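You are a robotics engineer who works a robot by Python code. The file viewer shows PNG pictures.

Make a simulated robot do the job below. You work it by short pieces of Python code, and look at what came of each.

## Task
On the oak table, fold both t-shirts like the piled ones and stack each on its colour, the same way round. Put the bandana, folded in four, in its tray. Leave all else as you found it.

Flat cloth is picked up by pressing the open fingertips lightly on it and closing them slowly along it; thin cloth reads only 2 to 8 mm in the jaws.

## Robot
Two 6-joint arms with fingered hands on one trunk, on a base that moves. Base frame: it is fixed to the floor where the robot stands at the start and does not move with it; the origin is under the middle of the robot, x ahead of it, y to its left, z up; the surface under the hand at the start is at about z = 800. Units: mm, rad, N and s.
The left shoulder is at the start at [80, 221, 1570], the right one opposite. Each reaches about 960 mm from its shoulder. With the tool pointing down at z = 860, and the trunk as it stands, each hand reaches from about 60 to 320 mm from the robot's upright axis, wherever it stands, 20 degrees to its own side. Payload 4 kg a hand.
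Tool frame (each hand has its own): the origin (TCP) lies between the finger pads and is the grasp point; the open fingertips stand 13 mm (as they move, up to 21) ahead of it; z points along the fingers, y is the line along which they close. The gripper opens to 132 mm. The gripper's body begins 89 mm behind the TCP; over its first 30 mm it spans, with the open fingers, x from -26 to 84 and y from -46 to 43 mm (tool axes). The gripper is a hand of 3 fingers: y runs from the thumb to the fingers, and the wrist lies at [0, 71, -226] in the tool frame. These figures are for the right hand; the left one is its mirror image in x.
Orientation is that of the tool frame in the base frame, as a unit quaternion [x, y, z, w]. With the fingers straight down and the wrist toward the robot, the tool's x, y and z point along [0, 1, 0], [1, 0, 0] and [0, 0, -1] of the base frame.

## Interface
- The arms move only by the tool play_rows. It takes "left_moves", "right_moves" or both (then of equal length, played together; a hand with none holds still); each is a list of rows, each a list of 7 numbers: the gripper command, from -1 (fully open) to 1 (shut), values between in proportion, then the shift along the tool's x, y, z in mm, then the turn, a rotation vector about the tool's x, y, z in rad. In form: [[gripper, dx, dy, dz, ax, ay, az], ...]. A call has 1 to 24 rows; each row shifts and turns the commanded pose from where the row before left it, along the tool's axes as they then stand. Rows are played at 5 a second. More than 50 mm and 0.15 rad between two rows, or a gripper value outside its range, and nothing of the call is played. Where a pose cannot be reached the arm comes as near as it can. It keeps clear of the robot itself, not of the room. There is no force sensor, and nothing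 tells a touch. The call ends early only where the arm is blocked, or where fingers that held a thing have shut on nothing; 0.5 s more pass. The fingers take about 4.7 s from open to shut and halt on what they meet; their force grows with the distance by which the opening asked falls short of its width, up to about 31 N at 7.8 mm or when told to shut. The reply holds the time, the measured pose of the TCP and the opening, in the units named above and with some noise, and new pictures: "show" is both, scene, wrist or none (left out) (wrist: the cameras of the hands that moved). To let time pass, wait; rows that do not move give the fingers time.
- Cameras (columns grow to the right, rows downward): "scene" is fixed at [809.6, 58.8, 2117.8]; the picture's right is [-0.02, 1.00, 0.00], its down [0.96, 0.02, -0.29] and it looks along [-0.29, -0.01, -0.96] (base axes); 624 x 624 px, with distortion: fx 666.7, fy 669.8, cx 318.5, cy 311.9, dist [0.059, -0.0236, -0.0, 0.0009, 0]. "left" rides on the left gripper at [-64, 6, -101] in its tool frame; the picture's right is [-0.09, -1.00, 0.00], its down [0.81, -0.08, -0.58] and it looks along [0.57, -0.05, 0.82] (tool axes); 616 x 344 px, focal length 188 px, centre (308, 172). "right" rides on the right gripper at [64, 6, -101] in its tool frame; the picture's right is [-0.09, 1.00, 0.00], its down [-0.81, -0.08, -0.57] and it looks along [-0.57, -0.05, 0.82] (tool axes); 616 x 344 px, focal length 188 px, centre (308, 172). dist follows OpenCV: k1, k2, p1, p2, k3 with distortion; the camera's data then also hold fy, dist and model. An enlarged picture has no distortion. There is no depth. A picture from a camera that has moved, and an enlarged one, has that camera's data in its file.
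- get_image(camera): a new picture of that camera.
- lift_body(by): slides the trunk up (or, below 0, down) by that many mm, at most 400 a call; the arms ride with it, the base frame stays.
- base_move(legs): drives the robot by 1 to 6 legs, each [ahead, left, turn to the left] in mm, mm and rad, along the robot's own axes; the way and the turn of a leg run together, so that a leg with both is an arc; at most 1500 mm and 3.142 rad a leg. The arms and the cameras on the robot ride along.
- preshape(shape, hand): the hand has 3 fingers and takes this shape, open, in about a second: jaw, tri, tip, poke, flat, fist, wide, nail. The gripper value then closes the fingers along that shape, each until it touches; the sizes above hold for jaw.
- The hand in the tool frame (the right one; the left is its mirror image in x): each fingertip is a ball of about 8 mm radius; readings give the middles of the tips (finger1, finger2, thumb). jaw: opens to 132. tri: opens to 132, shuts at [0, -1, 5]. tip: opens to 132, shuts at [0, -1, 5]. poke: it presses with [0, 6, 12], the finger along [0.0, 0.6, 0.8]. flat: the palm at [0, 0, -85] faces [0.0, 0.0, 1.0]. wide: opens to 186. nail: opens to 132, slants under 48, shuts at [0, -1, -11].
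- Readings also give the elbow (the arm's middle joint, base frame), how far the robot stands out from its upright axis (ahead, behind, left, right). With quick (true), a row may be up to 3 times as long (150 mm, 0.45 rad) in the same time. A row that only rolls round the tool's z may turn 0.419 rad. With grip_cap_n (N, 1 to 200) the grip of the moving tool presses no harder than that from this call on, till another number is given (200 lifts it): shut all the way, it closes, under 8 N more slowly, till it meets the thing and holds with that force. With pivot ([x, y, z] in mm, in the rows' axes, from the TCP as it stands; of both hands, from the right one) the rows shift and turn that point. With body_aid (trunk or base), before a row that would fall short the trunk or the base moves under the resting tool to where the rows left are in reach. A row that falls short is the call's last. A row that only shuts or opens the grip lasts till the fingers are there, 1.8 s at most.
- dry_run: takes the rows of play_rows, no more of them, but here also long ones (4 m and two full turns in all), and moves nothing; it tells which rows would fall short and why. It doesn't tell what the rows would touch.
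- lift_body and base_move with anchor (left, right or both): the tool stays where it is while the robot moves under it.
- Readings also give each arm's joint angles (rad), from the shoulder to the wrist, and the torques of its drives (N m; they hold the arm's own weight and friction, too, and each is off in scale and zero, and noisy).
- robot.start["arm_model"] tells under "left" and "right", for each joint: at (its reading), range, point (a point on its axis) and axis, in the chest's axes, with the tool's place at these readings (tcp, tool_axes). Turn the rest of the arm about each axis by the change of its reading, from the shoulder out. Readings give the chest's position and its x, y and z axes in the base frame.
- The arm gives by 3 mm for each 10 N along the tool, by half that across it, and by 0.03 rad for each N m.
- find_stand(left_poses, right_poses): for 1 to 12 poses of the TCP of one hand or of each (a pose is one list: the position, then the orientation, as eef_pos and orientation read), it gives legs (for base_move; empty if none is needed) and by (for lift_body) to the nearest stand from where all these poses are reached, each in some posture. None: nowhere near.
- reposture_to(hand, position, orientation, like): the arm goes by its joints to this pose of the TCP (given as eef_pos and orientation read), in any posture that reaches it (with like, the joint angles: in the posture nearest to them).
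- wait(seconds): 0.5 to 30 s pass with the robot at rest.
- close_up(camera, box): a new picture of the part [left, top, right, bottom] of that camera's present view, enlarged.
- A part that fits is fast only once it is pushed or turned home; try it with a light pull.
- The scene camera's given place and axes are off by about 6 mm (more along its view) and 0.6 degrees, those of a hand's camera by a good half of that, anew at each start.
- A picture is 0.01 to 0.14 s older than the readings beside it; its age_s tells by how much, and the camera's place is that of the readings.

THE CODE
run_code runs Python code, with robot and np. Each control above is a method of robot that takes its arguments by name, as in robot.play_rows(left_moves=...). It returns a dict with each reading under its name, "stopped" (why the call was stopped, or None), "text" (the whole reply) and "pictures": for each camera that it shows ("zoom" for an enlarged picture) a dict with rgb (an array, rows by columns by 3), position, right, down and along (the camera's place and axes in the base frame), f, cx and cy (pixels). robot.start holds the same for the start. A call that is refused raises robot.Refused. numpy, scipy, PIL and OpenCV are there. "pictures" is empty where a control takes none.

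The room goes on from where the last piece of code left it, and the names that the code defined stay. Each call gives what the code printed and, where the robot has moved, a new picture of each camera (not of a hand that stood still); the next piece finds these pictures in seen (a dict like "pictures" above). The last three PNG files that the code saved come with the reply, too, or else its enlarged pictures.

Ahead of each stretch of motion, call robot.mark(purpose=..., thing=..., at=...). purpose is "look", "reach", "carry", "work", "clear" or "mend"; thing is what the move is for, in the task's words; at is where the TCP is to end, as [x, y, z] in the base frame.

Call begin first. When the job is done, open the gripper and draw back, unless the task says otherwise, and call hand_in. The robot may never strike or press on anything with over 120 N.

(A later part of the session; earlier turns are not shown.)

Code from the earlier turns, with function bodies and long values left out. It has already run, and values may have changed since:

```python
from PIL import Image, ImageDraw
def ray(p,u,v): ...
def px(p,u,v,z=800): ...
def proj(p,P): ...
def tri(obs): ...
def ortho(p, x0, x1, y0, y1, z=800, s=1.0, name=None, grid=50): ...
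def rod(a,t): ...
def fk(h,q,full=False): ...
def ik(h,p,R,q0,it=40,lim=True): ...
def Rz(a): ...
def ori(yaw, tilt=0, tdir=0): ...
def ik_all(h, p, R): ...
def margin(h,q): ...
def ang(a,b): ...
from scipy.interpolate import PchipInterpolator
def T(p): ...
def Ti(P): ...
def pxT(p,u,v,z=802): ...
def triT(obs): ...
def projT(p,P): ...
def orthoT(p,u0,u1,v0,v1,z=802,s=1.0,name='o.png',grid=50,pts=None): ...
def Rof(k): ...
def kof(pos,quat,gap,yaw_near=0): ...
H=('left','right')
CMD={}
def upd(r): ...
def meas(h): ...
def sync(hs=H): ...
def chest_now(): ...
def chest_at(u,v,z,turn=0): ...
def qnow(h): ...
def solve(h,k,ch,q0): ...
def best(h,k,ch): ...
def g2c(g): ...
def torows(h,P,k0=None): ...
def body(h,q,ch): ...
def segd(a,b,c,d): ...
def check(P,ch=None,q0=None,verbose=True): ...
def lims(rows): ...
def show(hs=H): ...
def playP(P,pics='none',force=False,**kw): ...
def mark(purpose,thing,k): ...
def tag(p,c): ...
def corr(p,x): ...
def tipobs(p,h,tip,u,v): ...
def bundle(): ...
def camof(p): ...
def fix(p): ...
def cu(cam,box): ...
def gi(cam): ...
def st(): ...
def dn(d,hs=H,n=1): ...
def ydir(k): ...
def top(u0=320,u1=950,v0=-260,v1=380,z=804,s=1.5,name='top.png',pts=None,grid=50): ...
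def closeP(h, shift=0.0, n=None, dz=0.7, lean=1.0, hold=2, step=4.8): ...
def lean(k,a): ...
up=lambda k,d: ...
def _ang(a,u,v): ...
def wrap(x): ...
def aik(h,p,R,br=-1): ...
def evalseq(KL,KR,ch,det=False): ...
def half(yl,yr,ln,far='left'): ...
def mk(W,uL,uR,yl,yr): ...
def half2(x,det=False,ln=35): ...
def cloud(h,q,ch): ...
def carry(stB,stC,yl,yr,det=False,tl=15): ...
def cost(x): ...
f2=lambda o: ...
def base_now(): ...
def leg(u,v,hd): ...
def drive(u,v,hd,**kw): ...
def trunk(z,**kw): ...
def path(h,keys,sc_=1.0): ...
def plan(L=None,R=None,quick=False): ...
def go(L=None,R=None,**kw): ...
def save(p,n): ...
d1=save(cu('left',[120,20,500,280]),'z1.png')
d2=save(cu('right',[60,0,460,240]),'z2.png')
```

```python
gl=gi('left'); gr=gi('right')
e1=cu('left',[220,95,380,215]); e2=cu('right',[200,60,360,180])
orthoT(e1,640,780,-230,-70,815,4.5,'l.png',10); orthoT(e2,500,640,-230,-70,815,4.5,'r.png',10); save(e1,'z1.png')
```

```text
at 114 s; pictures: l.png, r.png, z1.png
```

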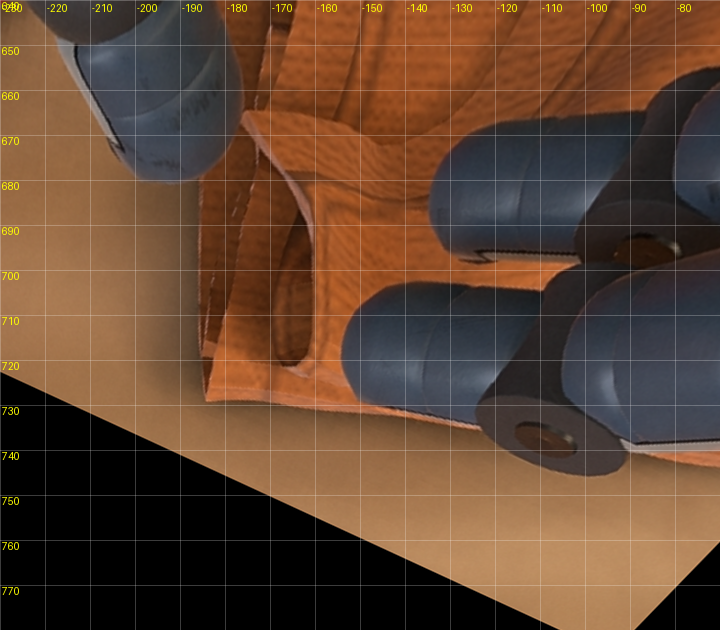

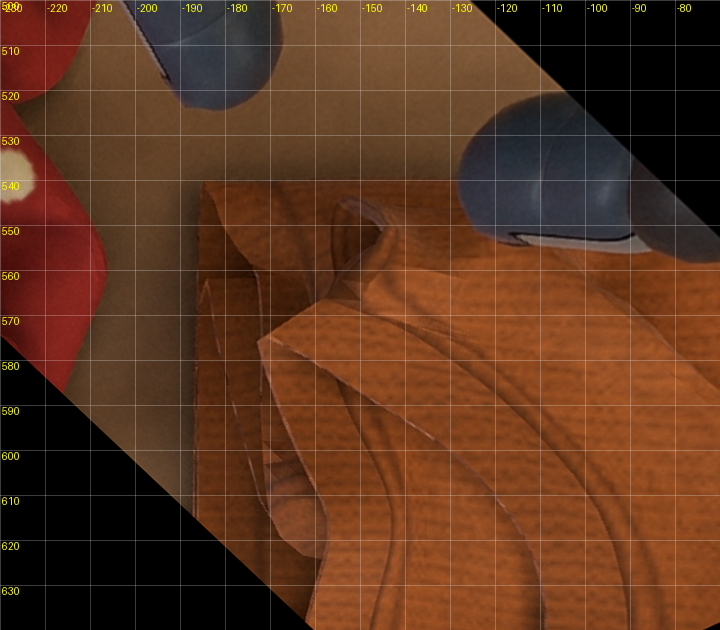

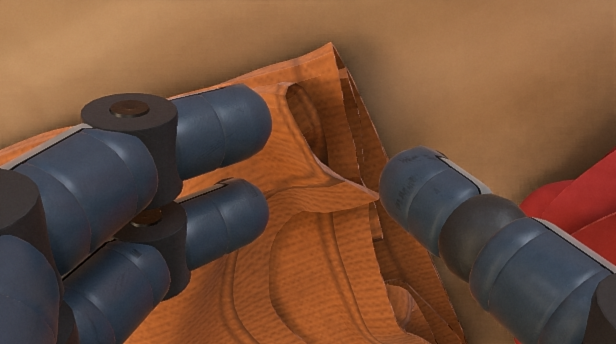

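```python
kl=lean([718,-142,816.5,20,0,0,28],-4); kr=lean([556,-140,816.5,-157,0,0,28],-4)
ch=chest_now(); print(evalseq([kl],[kr],ch,True))
mark('reach','orange t-shirt',kl)
go(L=[(6,up(kl,35)),(9,up(kl,8)),(11,kl)],R=[(6,up(kr,35)),(9,up(kr,8)),(11,kr)]); st()
d1=save(cu('left',[190,70,430,230]),'z1.png'); d2=save(cu('right',[190,70,430,230]),'z2.png')
```

```text
(np.float64(0.24645427176880752), np.float64(86.34080875311571), [([-0.16, 0.5, 0.76, 0.63, -1.71, 0.94], [-0.53, -0.19, 1.65, 0.36, -0.76, 2.62], 86)])
check {'left': 'err 0.1 marg 0.17 dq 0.15', 'right': 'err 0.1 marg 0.34 dq 0.10'} armgap (72, 0, 3, 4) lowest 895 vmax 259 {'left': [-0.16, 0.5, 0.76, 0.63, -1.71, 0.94], 'right': [-0.53, -0.19, 1.65, 0.36, -0.76, 2.62]}
left meas [ 717.4 -142.3  819.3   20.1   -3.8   -1.3   27.2] cmd [ 718.  -142.   816.5   20.    -3.8   -1.4   28. ]
right meas [ 556.8 -140.9  819.1 -157.     3.8    1.5   28.6] cmd [ 556.  -140.   816.5 -157.     3.7    1.6   28. ]
  left dz 2.8 z 819.3 gap 27.2 [[-12.5, 21.3, 4.7], [11.9, 22.1, 5.7], [-0.3, -22.3, 4.1]] [0.32, 13.77, -0.31, 4.53, 0.07, 0.08, 0.01]
  right dz 2.6 z 819.1 gap 28.6 [[11.9, 21.3, 6.2], [-12.0, 21.9, 5.0], [0.6, -22.6, 2.6]] [-3.0, 1.64, -2.14, 6.93, 0.29, -0.61, -0.02]
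at 117 s; pictures: scene, right, left, z1.png, z2.png
```

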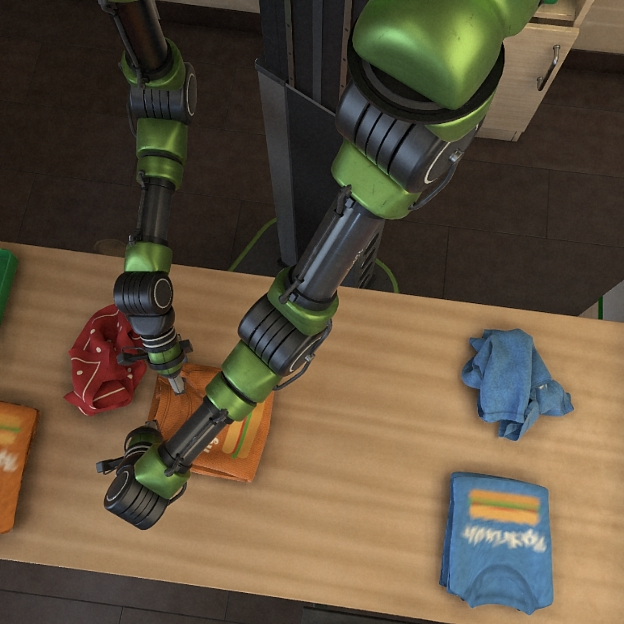

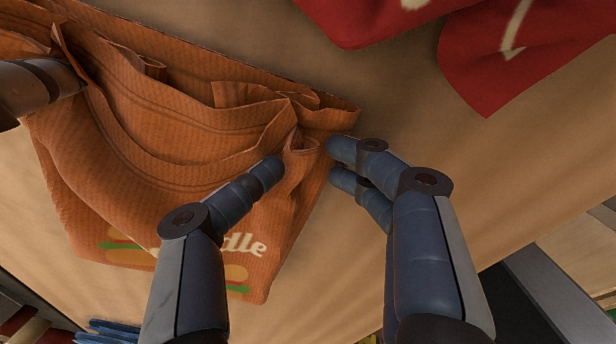

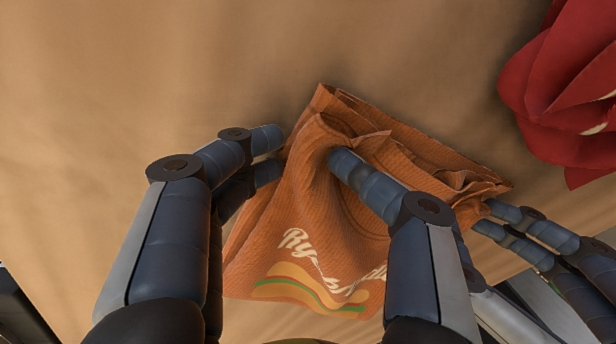

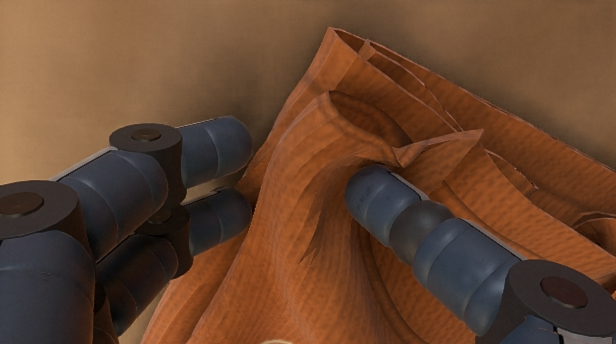

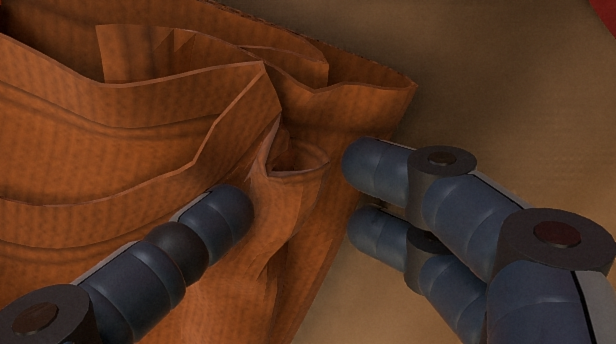

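```python
playP({h:closeP(h,-15,n=6,dz=-1.5,lean=1.5,hold=4) for h in H}); st()
d1=save(cu('left',[190,70,430,230]),'z1.png'); d2=save(cu('right',[190,70,430,230]),'z2.png')
```

```text
check {'left': 'err 0.1 marg 0.30 dq 0.04', 'right': 'err 0.1 marg 0.34 dq 0.03'} armgap (53, 9, 3, 3) lowest 894 vmax 259 {'left': [-0.2, 0.45, 0.83, 0.62, -1.71, 0.98], 'right': [-0.55, -0.13, 1.6, 0.32, -0.78, 2.66]}
left meas [ 703.3 -147.3  816.2   20.1   -2.2   -0.7   13.6] cmd [ 703.9 -147.1  815.    20.    -2.3   -0.9    0. ]
right meas [ 569.3 -135.   816.3 -157.1    2.2    0.8   12.2] cmd [ 569.8 -134.1  815.  -157.     2.3    1.     0. ]
  left dz 1.2 z 816.2 gap 13.6 [[-12.1, 9.2, 2.5], [12.0, 8.9, 2.8], [-0.3, -5.7, -1.1]] [-1.28, 13.26, -0.38, 4.68, 0.49, -0.2, 0.0]
  right dz 1.3 z 816.3 gap 12.2 [[12.6, 6.1, 2.1], [-12.0, 5.4, 1.7], [0.2, -7.0, -1.2]] [-3.63, 5.53, -2.27, 8.19, 0.12, 0.08, -0.05]
at 119 s; pictures: scene, right, left, z1.png, z2.png
```

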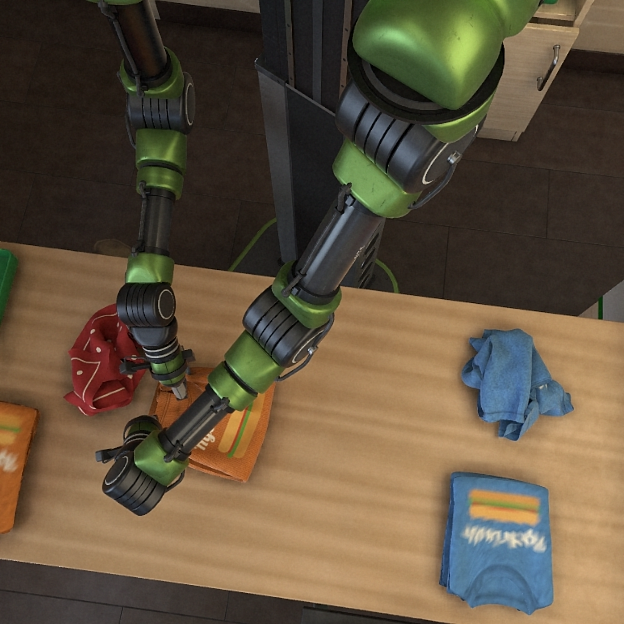

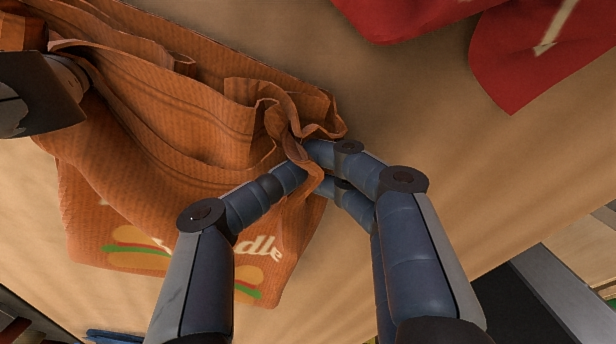

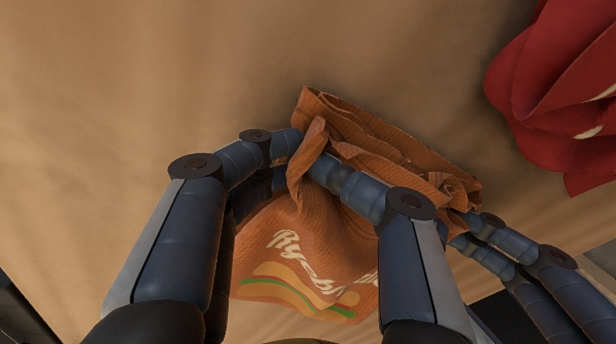

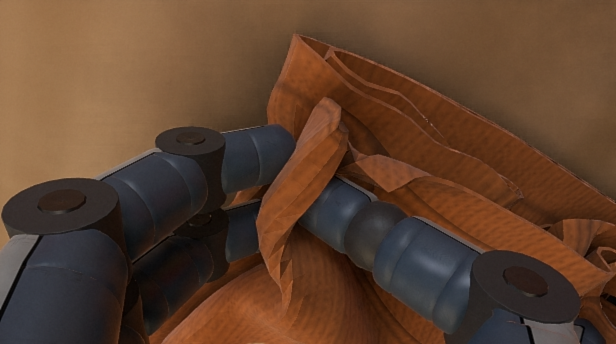

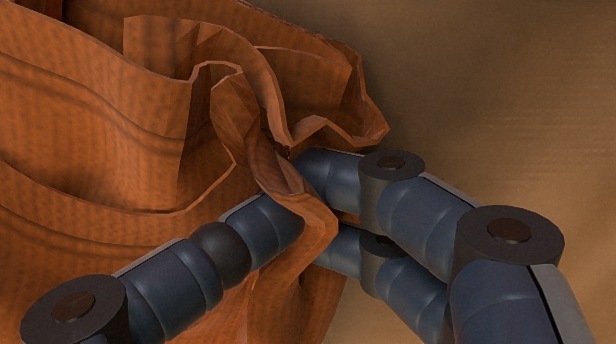

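```python
mark('carry','orange t-shirt',[760,-400,1080])
kl=CMD['left'].copy(); kr=CMD['right'].copy()
go(L=[(6,kl+[2,8,62,0,0,0,0])],R=[(6,kr+[-2,8,62,0,0,0,0])]); st()
d1=save(cu('left',[160,50,520,280]),'z1.png'); d2=save(cu('right',[100,30,460,280]),'z2.png')
```

```text
check {'left': 'err 0.0 marg 0.11 dq 0.06', 'right': 'err 0.0 marg 0.24 dq 0.04'} armgap (53, 0, 3, 3) lowest 904 vmax 259 {'left': [-0.18, 0.38, 1.14, 0.65, -1.9, 1.11], 'right': [-0.57, -0.16, 1.8, 0.25, -0.94, 2.76]}
left meas [ 705.5 -140.4  876.6   20.1   -2.3   -0.6   13.6] cmd [ 705.9 -139.1  877.    20.    -2.3   -0.9    0. ]
right meas [ 568.3 -126.3  876.7 -157.1    2.4    0.9   10.9] cmd [ 567.8 -126.1  877.  -157.     2.3    1.     0. ]
  left dz -0.4 z 876.6 gap 13.6 [[-12.1, 9.2, 2.5], [12.1, 7.7, 2.9], [-0.3, -5.7, -1.1]] [-0.67, 14.48, -0.4, 7.05, 0.45, -0.25, 0.08]
  right dz -0.3 z 876.7 gap 10.9 [[12.1, 5.5, 2.8], [-12.0, 5.4, 1.7], [0.2, -7.0, -1.2]] [-3.58, 5.56, -1.82, 9.43, 0.23, -0.01, 0.04]
at 122 s; pictures: scene, right, left, z1.png, z2.png
```

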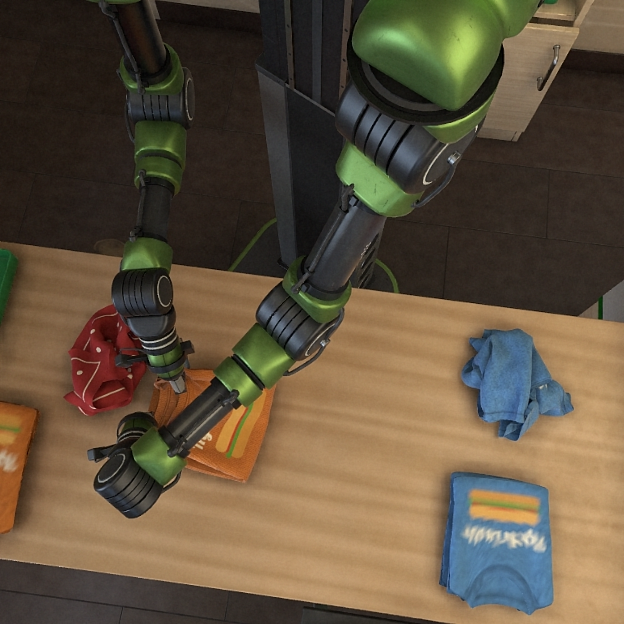

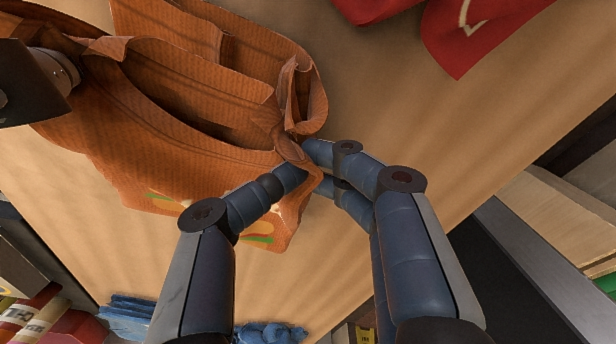

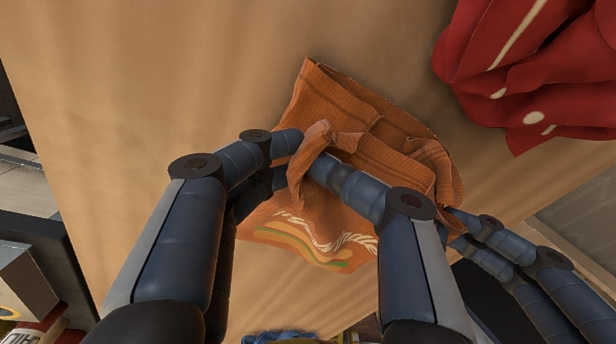

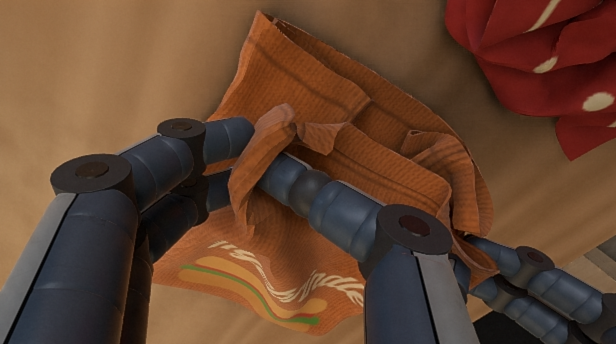

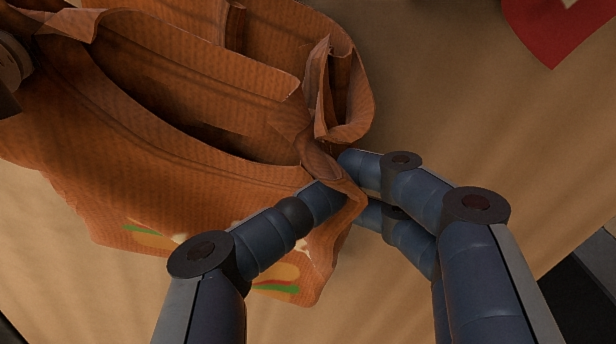

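```python
gl=gi('left'); gr=gi('right')
print(projT(gl,[[720,-183,810],[715,-178,870]]), pxT(gl,307,57,810), pxT(gl,307,57,865))
d3=save(cu('scene',[130,350,290,500]),'z3.png'); d2=save(cu('right',[0,0,350,200]),'z2.png'); d1=save(cu('left',[230,40,480,230]),'z1.png')
```

```text
[[308.2  64.1]
 [317.4  90.9]] [ 722.8 -186.9  810. ] [ 726.3 -189.5  865. ]
at 122 s; pictures: z3.png, z2.png, z1.png
```

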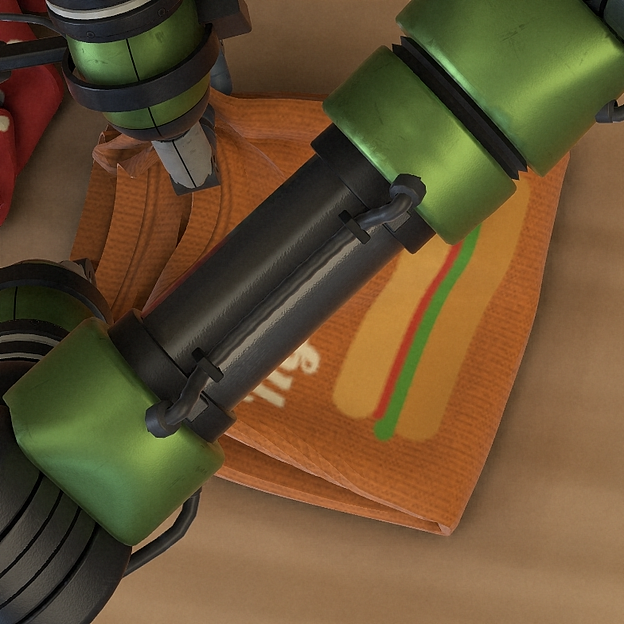

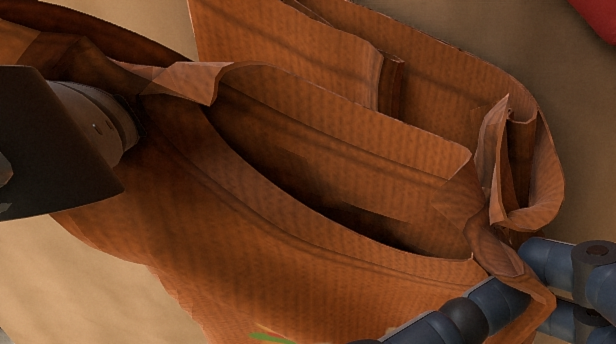

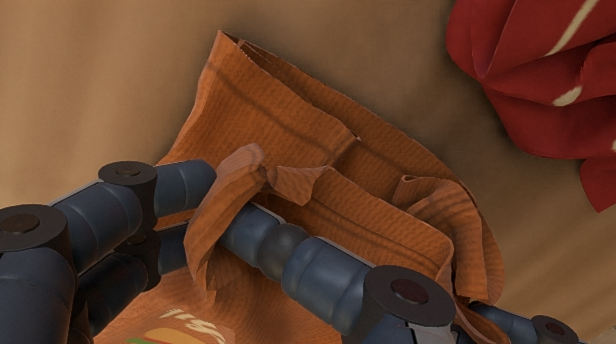

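```python
mark('mend','orange t-shirt',[704,-146,818])
kl1=lean([698,-148,828,18,0,0,0],-4); kl2=lean([705,-146,828,16,0,0,26],-9); kl3=lean([705,-146,818,16,0,0,26],-9)
kr1=kr+[0,0,8,0,0,0,0]
go(L=[(5,kl1),(10,kl2),(13,kl3)],R=[(5,kr1),(13,kr1)]); st()
d1=save(cu('left',[190,60,430,230]),'z1.png'); gl=gi('left'); orthoT(gl,640,780,-230,-70,808,4.5,'l.png',10)
```

```text
check {'left': 'err 0.1 marg 0.14 dq 0.08', 'right': 'err 0.0 marg 0.26 dq 0.06'} armgap (49, 3, 3, 3) lowest 895 vmax 259 {'left': [-0.16, 0.56, 0.64, 0.66, -1.76, 0.85], 'right': [-0.55, -0.14, 1.63, 0.31, -0.8, 2.68]}
left meas [ 704.6 -147.4  819.4   16.    -8.6   -2.5   27.5] cmd [ 705.  -146.   818.    16.    -8.7   -2.5   26. ]
right meas [ 570.1 -134.6  822.9 -157.1    2.4    0.9   10.9] cmd [ 569.8 -134.1  823.  -157.     2.3    1.     0. ]
  left dz 1.4 z 819.4 gap 27.5 [[-11.8, 21.0, 5.1], [11.8, 19.8, 5.0], [-0.2, -21.2, 3.7]] [-0.97, 15.52, -0.32, 4.75, 0.36, -0.04, -0.1]
  right dz -0.1 z 822.9 gap 10.9 [[12.1, 5.5, 2.8], [-12.0, 5.4, 1.7], [0.2, -7.0, -1.2]] [-2.85, 5.12, -2.42, 8.71, 0.17, 0.07, -0.05]
at 125 s; pictures: scene, right, left, z1.png, l.png
```

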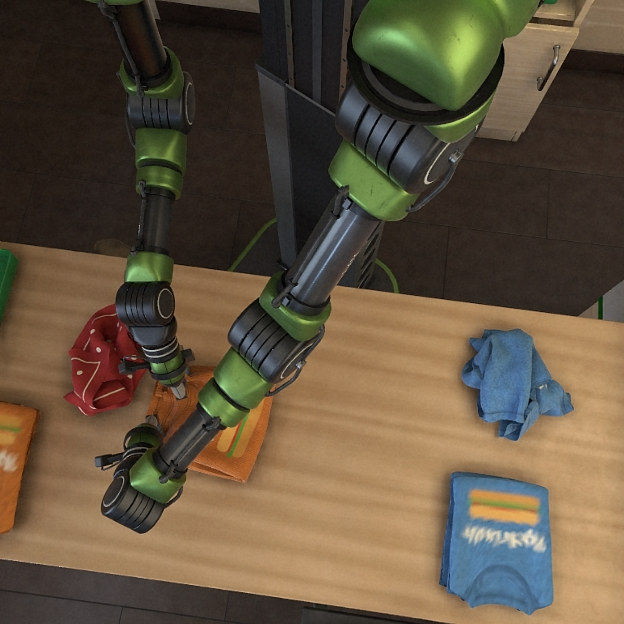

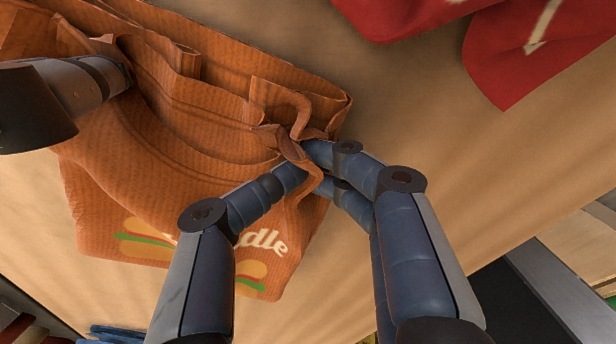

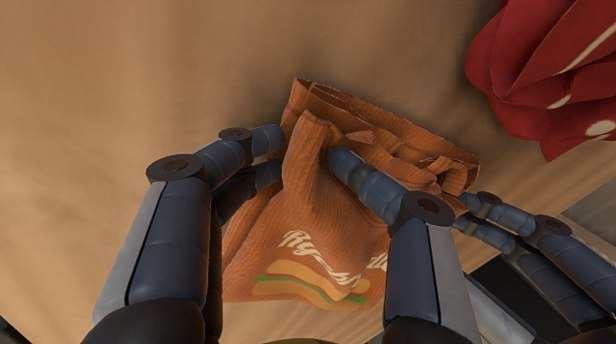

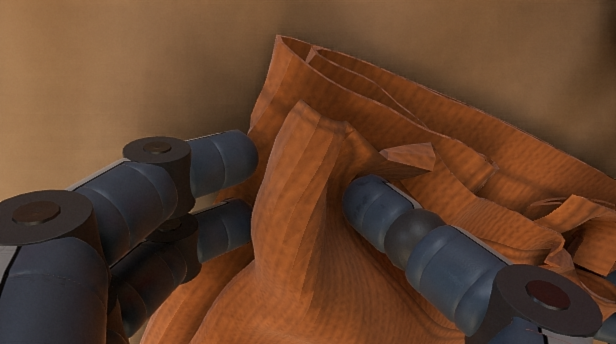

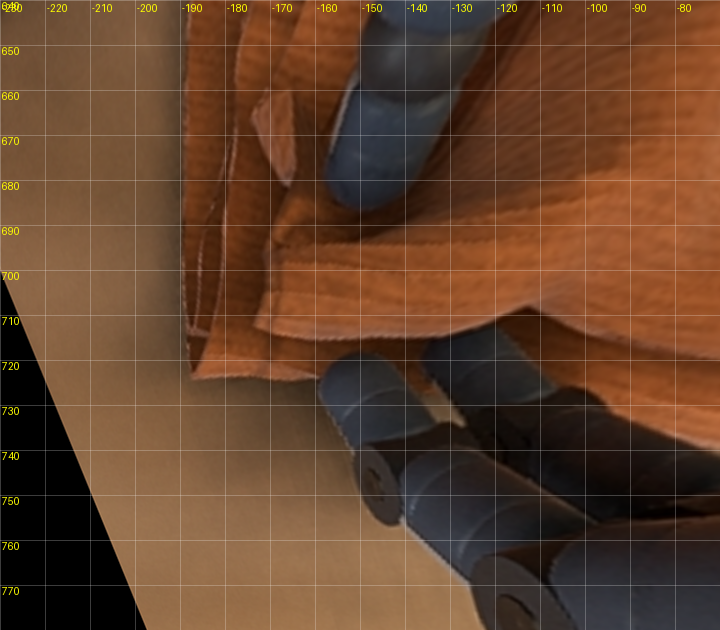

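```python
go(L=[(1,CMD['left']+[-1,0,-1.5,0,0,0,0])])
playP({'left':closeP('left',-14,n=6,dz=-2.5,lean=0,hold=4)}); st()
d1=save(cu('left',[190,60,430,230]),'z1.png')
mark('carry','orange t-shirt',[760,-400,1080])
kl=CMD['left'].copy(); kr=CMD['right'].copy()
kl1=kl.copy(); kl1[:3]=[700,-142,872]; kl1[4:6]=[0,-2]
go(L=[(6,kl1)],R=[(6,kr+[-2,8,49,0,0,0,0])]); st()
d1=save(cu('left',[160,20,520,250]),'z2.png'); d2=save(cu('right',[0,0,400,230]),'z3.png')
```

```text
check {'left': 'err 0.0 marg 0.26 dq 0.07'} armgap (69, 0, 3, 3) lowest 894 vmax 259 {'left': [-0.17, 0.56, 0.63, 0.66, -1.75, 0.85]}
left meas [ 704.6 -147.3  819.    15.9   -8.3   -2.5   27.2] cmd [ 704.  -146.   816.5   16.    -8.7   -2.5   26. ]
check {'left': 'err 0.0 marg 0.25 dq 0.06'} armgap (56, 5, 3, 3) lowest 891 vmax 259 {'left': [-0.19, 0.52, 0.68, 0.67, -1.75, 0.88]}
left meas [ 691.2 -151.2  815.5   16.    -8.6   -2.5   13.6] cmd [ 690.5 -149.9  814.    16.    -8.7   -2.5    0. ]
  left dz 1.5 z 815.5 gap 13.6 [[-11.8, 7.6, 2.1], [12.5, 7.7, 2.0], [-0.2, -5.0, -1.0]] [-0.67, 12.6, -0.22, 4.37, 0.39, -0.39, 0.11]
  right dz -0.1 z 822.9 gap 10.9 [[12.1, 5.5, 2.8], [-12.0, 5.4, 1.7], [0.2, -7.0, -1.2]] [-2.46, 6.02, -2.59, 9.5, 0.14, -0.06, -0.12]
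check {'left': 'err 0.0 marg 0.11 dq 0.09', 'right': 'err 0.1 marg 0.24 dq 0.03'} armgap (46, 5, 3, 3) lowest 902 vmax 259 {'left': [-0.21, 0.35, 1.18, 0.62, -1.9, 1.04], 'right': [-0.57, -0.16, 1.79, 0.26, -0.93, 2.76]}
left meas [ 698.8 -142.3  871.6   15.8   -0.2   -1.8   11.2] cmd [ 700. -142.  872.   16.    0.   -2.    0.]
right meas [ 567.5 -126.3  871.  -157.1    2.4    0.9   10.9] cmd [ 567.8 -126.1  872.  -157.     2.3    1.     0. ]
  left dz -0.4 z 871.6 gap 11.2 [[-11.5, 7.1, 3.4], [12.3, 8.7, 3.2], [-0.2, -5.0, -1.0]] [-0.28, 14.15, -0.3, 6.91, 0.36, -0.29, 0.08]
  right dz -1.0 z 871.0 gap 10.9 [[12.1, 5.5, 2.8], [-12.0, 5.4, 1.7], [0.2, -7.0, -1.2]] [-3.33, 6.09, -1.95, 9.18, 0.2, -0.05, 0.17]
at 131 s; pictures: scene, right, left, z1.png, z2.png, z3.png
```

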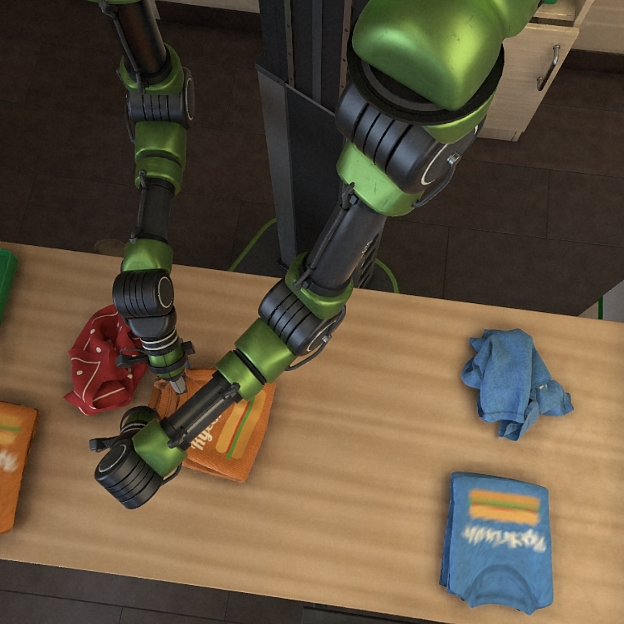

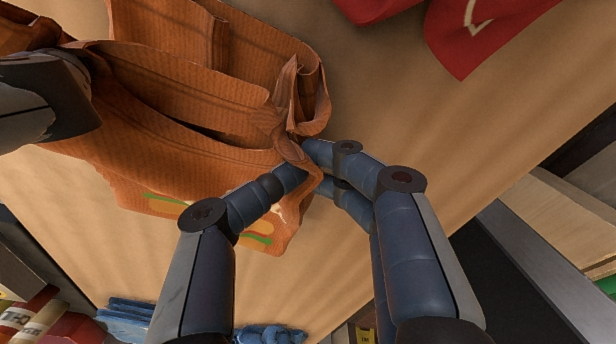

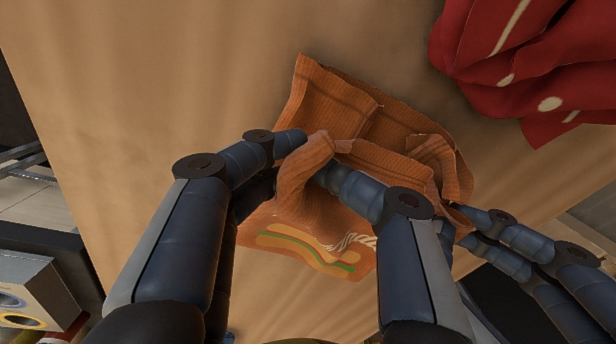

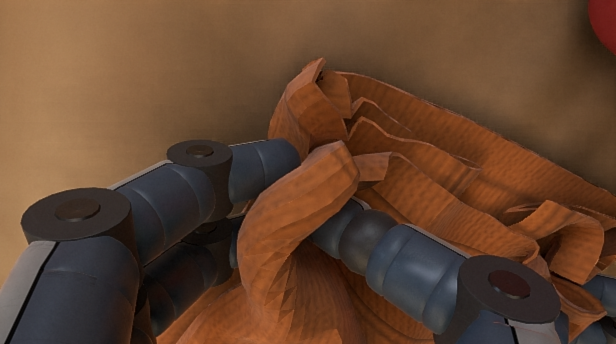

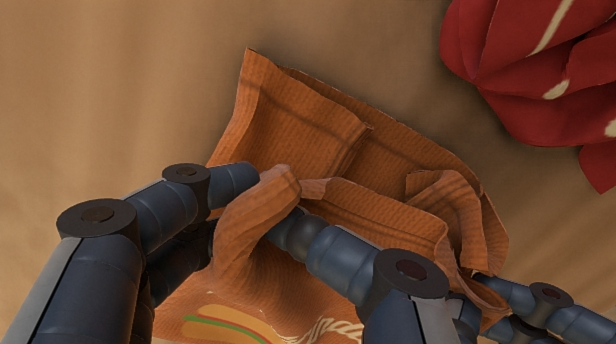

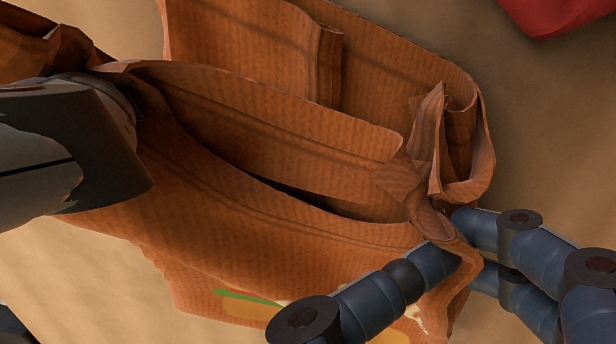

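```python
mark('mend','orange t-shirt',[690,-148,818])
kl1=lean([700,-150,832,16,0,0,0],-3); kl2=lean([692,-150,836,14,0,0,40],-3)
go(L=[(5,kl1),(13,kl2)],R=[(5,kr),(13,kr)]); st()
d1=save(cu('left',[190,50,430,230]),'z1.png'); gl=gi('left'); orthoT(gl,640,780,-230,-70,808,4.5,'l.png',10)
```

```text
check {'left': 'err 0.0 marg 0.14 dq 0.09', 'right': 'err 0.0 marg 0.26 dq 0.05'} armgap (43, 12, 3, 3) lowest 902 vmax 259 {'left': [-0.22, 0.43, 0.95, 0.61, -1.82, 0.96], 'right': [-0.55, -0.14, 1.63, 0.31, -0.8, 2.68]}
left meas [ 691.4 -151.1  835.4   14.1   -3.    -0.6   39.1] cmd [ 692.  -150.   836.    14.    -2.9   -0.7   40. ]
right meas [ 569.8 -134.2  822.9 -157.1    2.4    0.9   10.9] cmd [ 569.8 -134.1  823.  -157.     2.3    1.     0. ]
  left dz -0.6 z 835.4 gap 39.1 [[-12.3, 27.9, 6.1], [11.5, 28.0, 4.8], [0.0, -28.7, 4.2]] [-0.32, 14.29, -0.38, 6.41, 0.36, -0.42, -0.02]
  right dz -0.1 z 822.9 gap 10.9 [[12.1, 5.5, 2.8], [-12.0, 5.4, 1.7], [0.2, -7.0, -1.2]] [-3.39, 5.42, -2.56, 8.5, 0.23, -0.05, 0.12]
at 134 s; pictures: scene, right, left, z1.png, l.png
```

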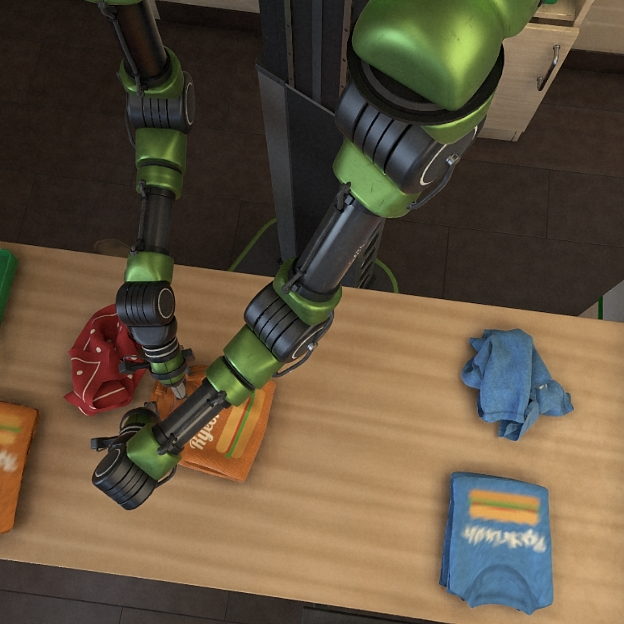

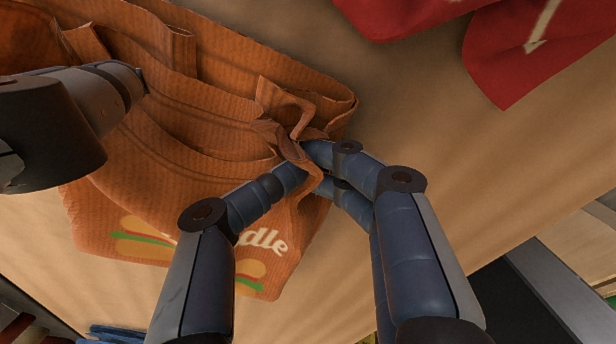

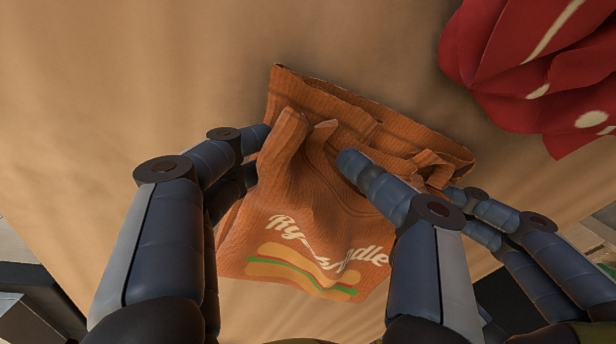

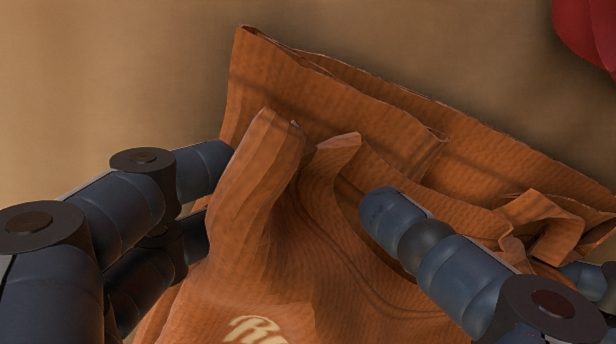

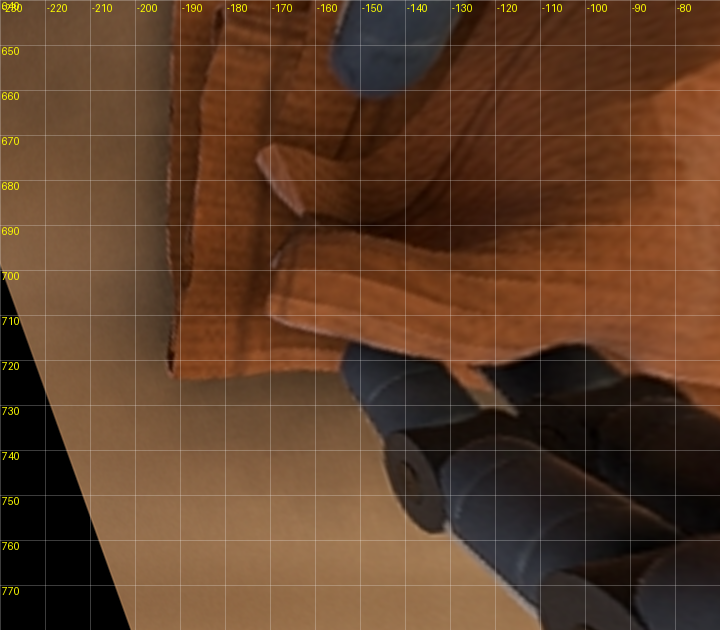

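```python
kl=lean([686,-146,816.5,13,0,0,40],-2.5)
go(L=[(2,up(kl,12)),(5,kl)]); st()
d1=save(cu('left',[190,50,430,230]),'z1.png')
playP({'left':closeP('left',-14,n=10,dz=-1.5,lean=0,hold=4)}); st()
d1=save(cu('left',[190,50,430,230]),'z2.png'); d2=save(cu('right',[0,0,400,230]),'z3.png')
```

```text
check {'left': 'err 0.1 marg 0.19 dq 0.02'} armgap (38, 1, 3, 3) lowest 895 vmax 259 {'left': [-0.23, 0.42, 0.89, 0.59, -1.78, 0.92]}
left meas [ 685.7 -147.3  818.6   13.1   -2.3   -0.3   39.8] cmd [ 686.  -146.   816.5   13.    -2.4   -0.6   40. ]
  left dz 2.1 z 818.6 gap 39.8 [[-11.9, 27.8, 5.0], [11.5, 28.0, 4.8], [0.0, -28.7, 4.2]] [-0.68, 12.47, -0.29, 4.69, 0.35, -0.01, -0.14]
  right dz -0.0 z 823.0 gap 10.9 [[12.1, 5.5, 2.8], [-12.0, 5.4, 1.7], [0.2, -7.0, -1.2]] [-2.47, 6.03, -1.78, 9.26, 0.18, -0.06, 0.04]
check {'left': 'err 0.0 marg 0.23 dq 0.04'} armgap (25, 9, 3, 3) lowest 894 vmax 259 {'left': [-0.25, 0.4, 0.93, 0.6, -1.77, 0.94]}
left meas [ 672.2 -150.7  816.5   13.1   -2.4   -0.4   14.3] cmd [ 672.4 -149.1  815.    13.    -2.4   -0.6    0. ]
  left dz 1.5 z 816.5 gap 14.3 [[-11.9, 10.0, 3.5], [12.1, 10.0, 3.0], [0.5, -8.0, 0.0]] [-0.84, 11.43, -0.42, 4.74, 0.44, -0.37, 0.01]
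  right dz -0.1 z 822.9 gap 10.9 [[12.1, 5.5, 2.8], [-12.0, 5.4, 1.7], [0.2, -7.0, -1.2]] [-2.95, 5.57, -1.86, 8.83, 0.22, -0.05, 0.0]
at 138 s; pictures: scene, left, z1.png, z2.png, z3.png
```

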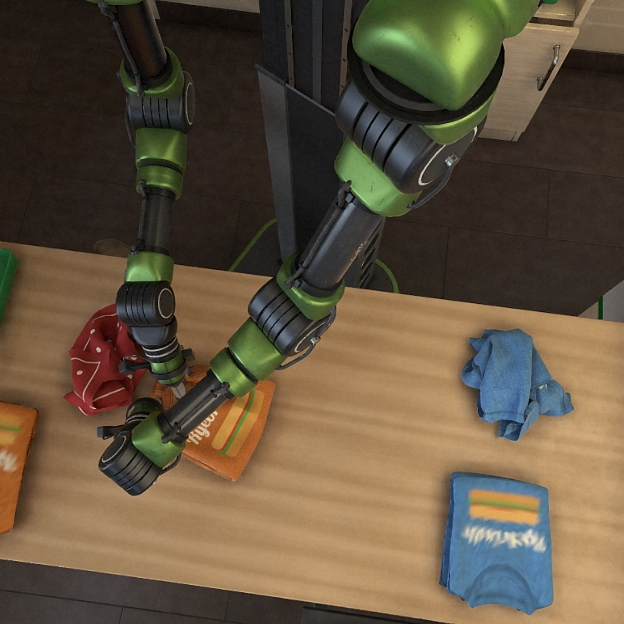

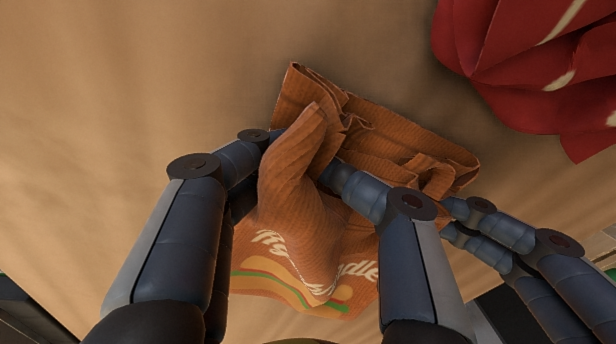

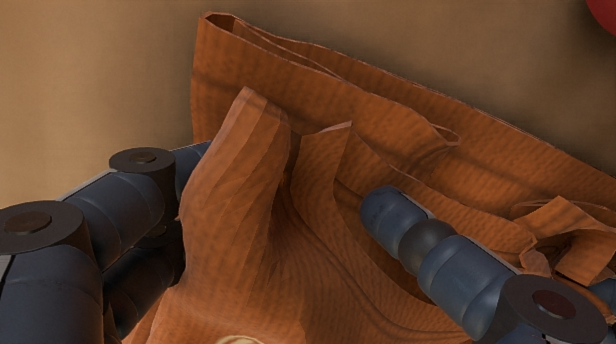

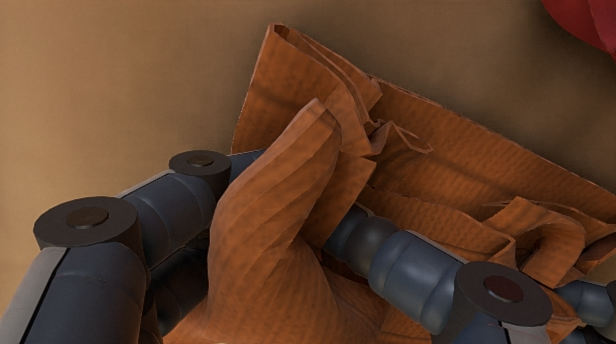

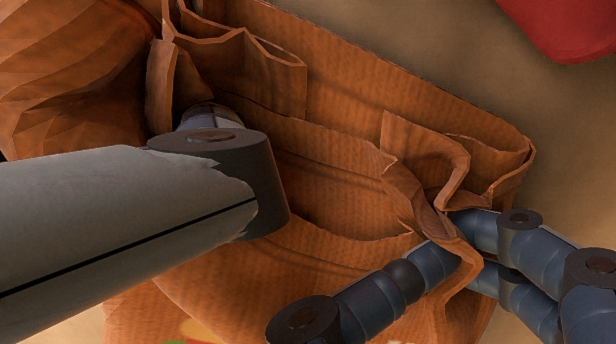

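```python
mark('carry','orange t-shirt',[760,-400,1080])
kl=CMD['left'].copy(); kr=CMD['right'].copy()
kl1=kl.copy(); kl1[:3]=[682,-142,872]; kl1[4:6]=[0,-2]
go(L=[(6,kl1)],R=[(6,kr+[-3,6,49,0,0,0,0])]); st()
d1=save(cu('left',[160,20,520,250]),'z2.png'); d2=save(cu('right',[0,0,400,230]),'z3.png'); d3=save(cu('scene',[130,350,290,500]),'z1.png')
```

```text
check {'left': 'err 0.0 marg 0.08 dq 0.05', 'right': 'err 0.1 marg 0.25 dq 0.03'} armgap (23, 0, 3, 3) lowest 903 vmax 259 {'left': [-0.23, 0.32, 1.23, 0.61, -1.92, 1.03], 'right': [-0.57, -0.16, 1.79, 0.26, -0.93, 2.75]}
left meas [ 681.2 -143.1  871.7   12.8   -0.    -1.8   13.9] cmd [ 682. -142.  872.   13.    0.   -2.    0.]
right meas [ 567.4 -128.4  870.9 -157.1    2.4    0.9   10.9] cmd [ 566.8 -128.1  872.  -157.     2.3    1.     0. ]
  left dz -0.3 z 871.7 gap 13.9 [[-11.9, 10.0, 3.5], [12.0, 9.0, 3.0], [0.5, -8.0, 0.0]] [0.21, 13.81, -0.27, 7.13, 0.41, -0.24, 0.06]
  right dz -1.1 z 870.9 gap 10.9 [[12.0, 5.2, 2.5], [-12.0, 5.4, 1.7], [0.2, -7.0, -1.2]] [-2.48, 5.59, -2.28, 9.69, 0.3, -0.14, 0.0]
at 140 s; pictures: scene, right, left, z2.png, z3.png, z1.png
```

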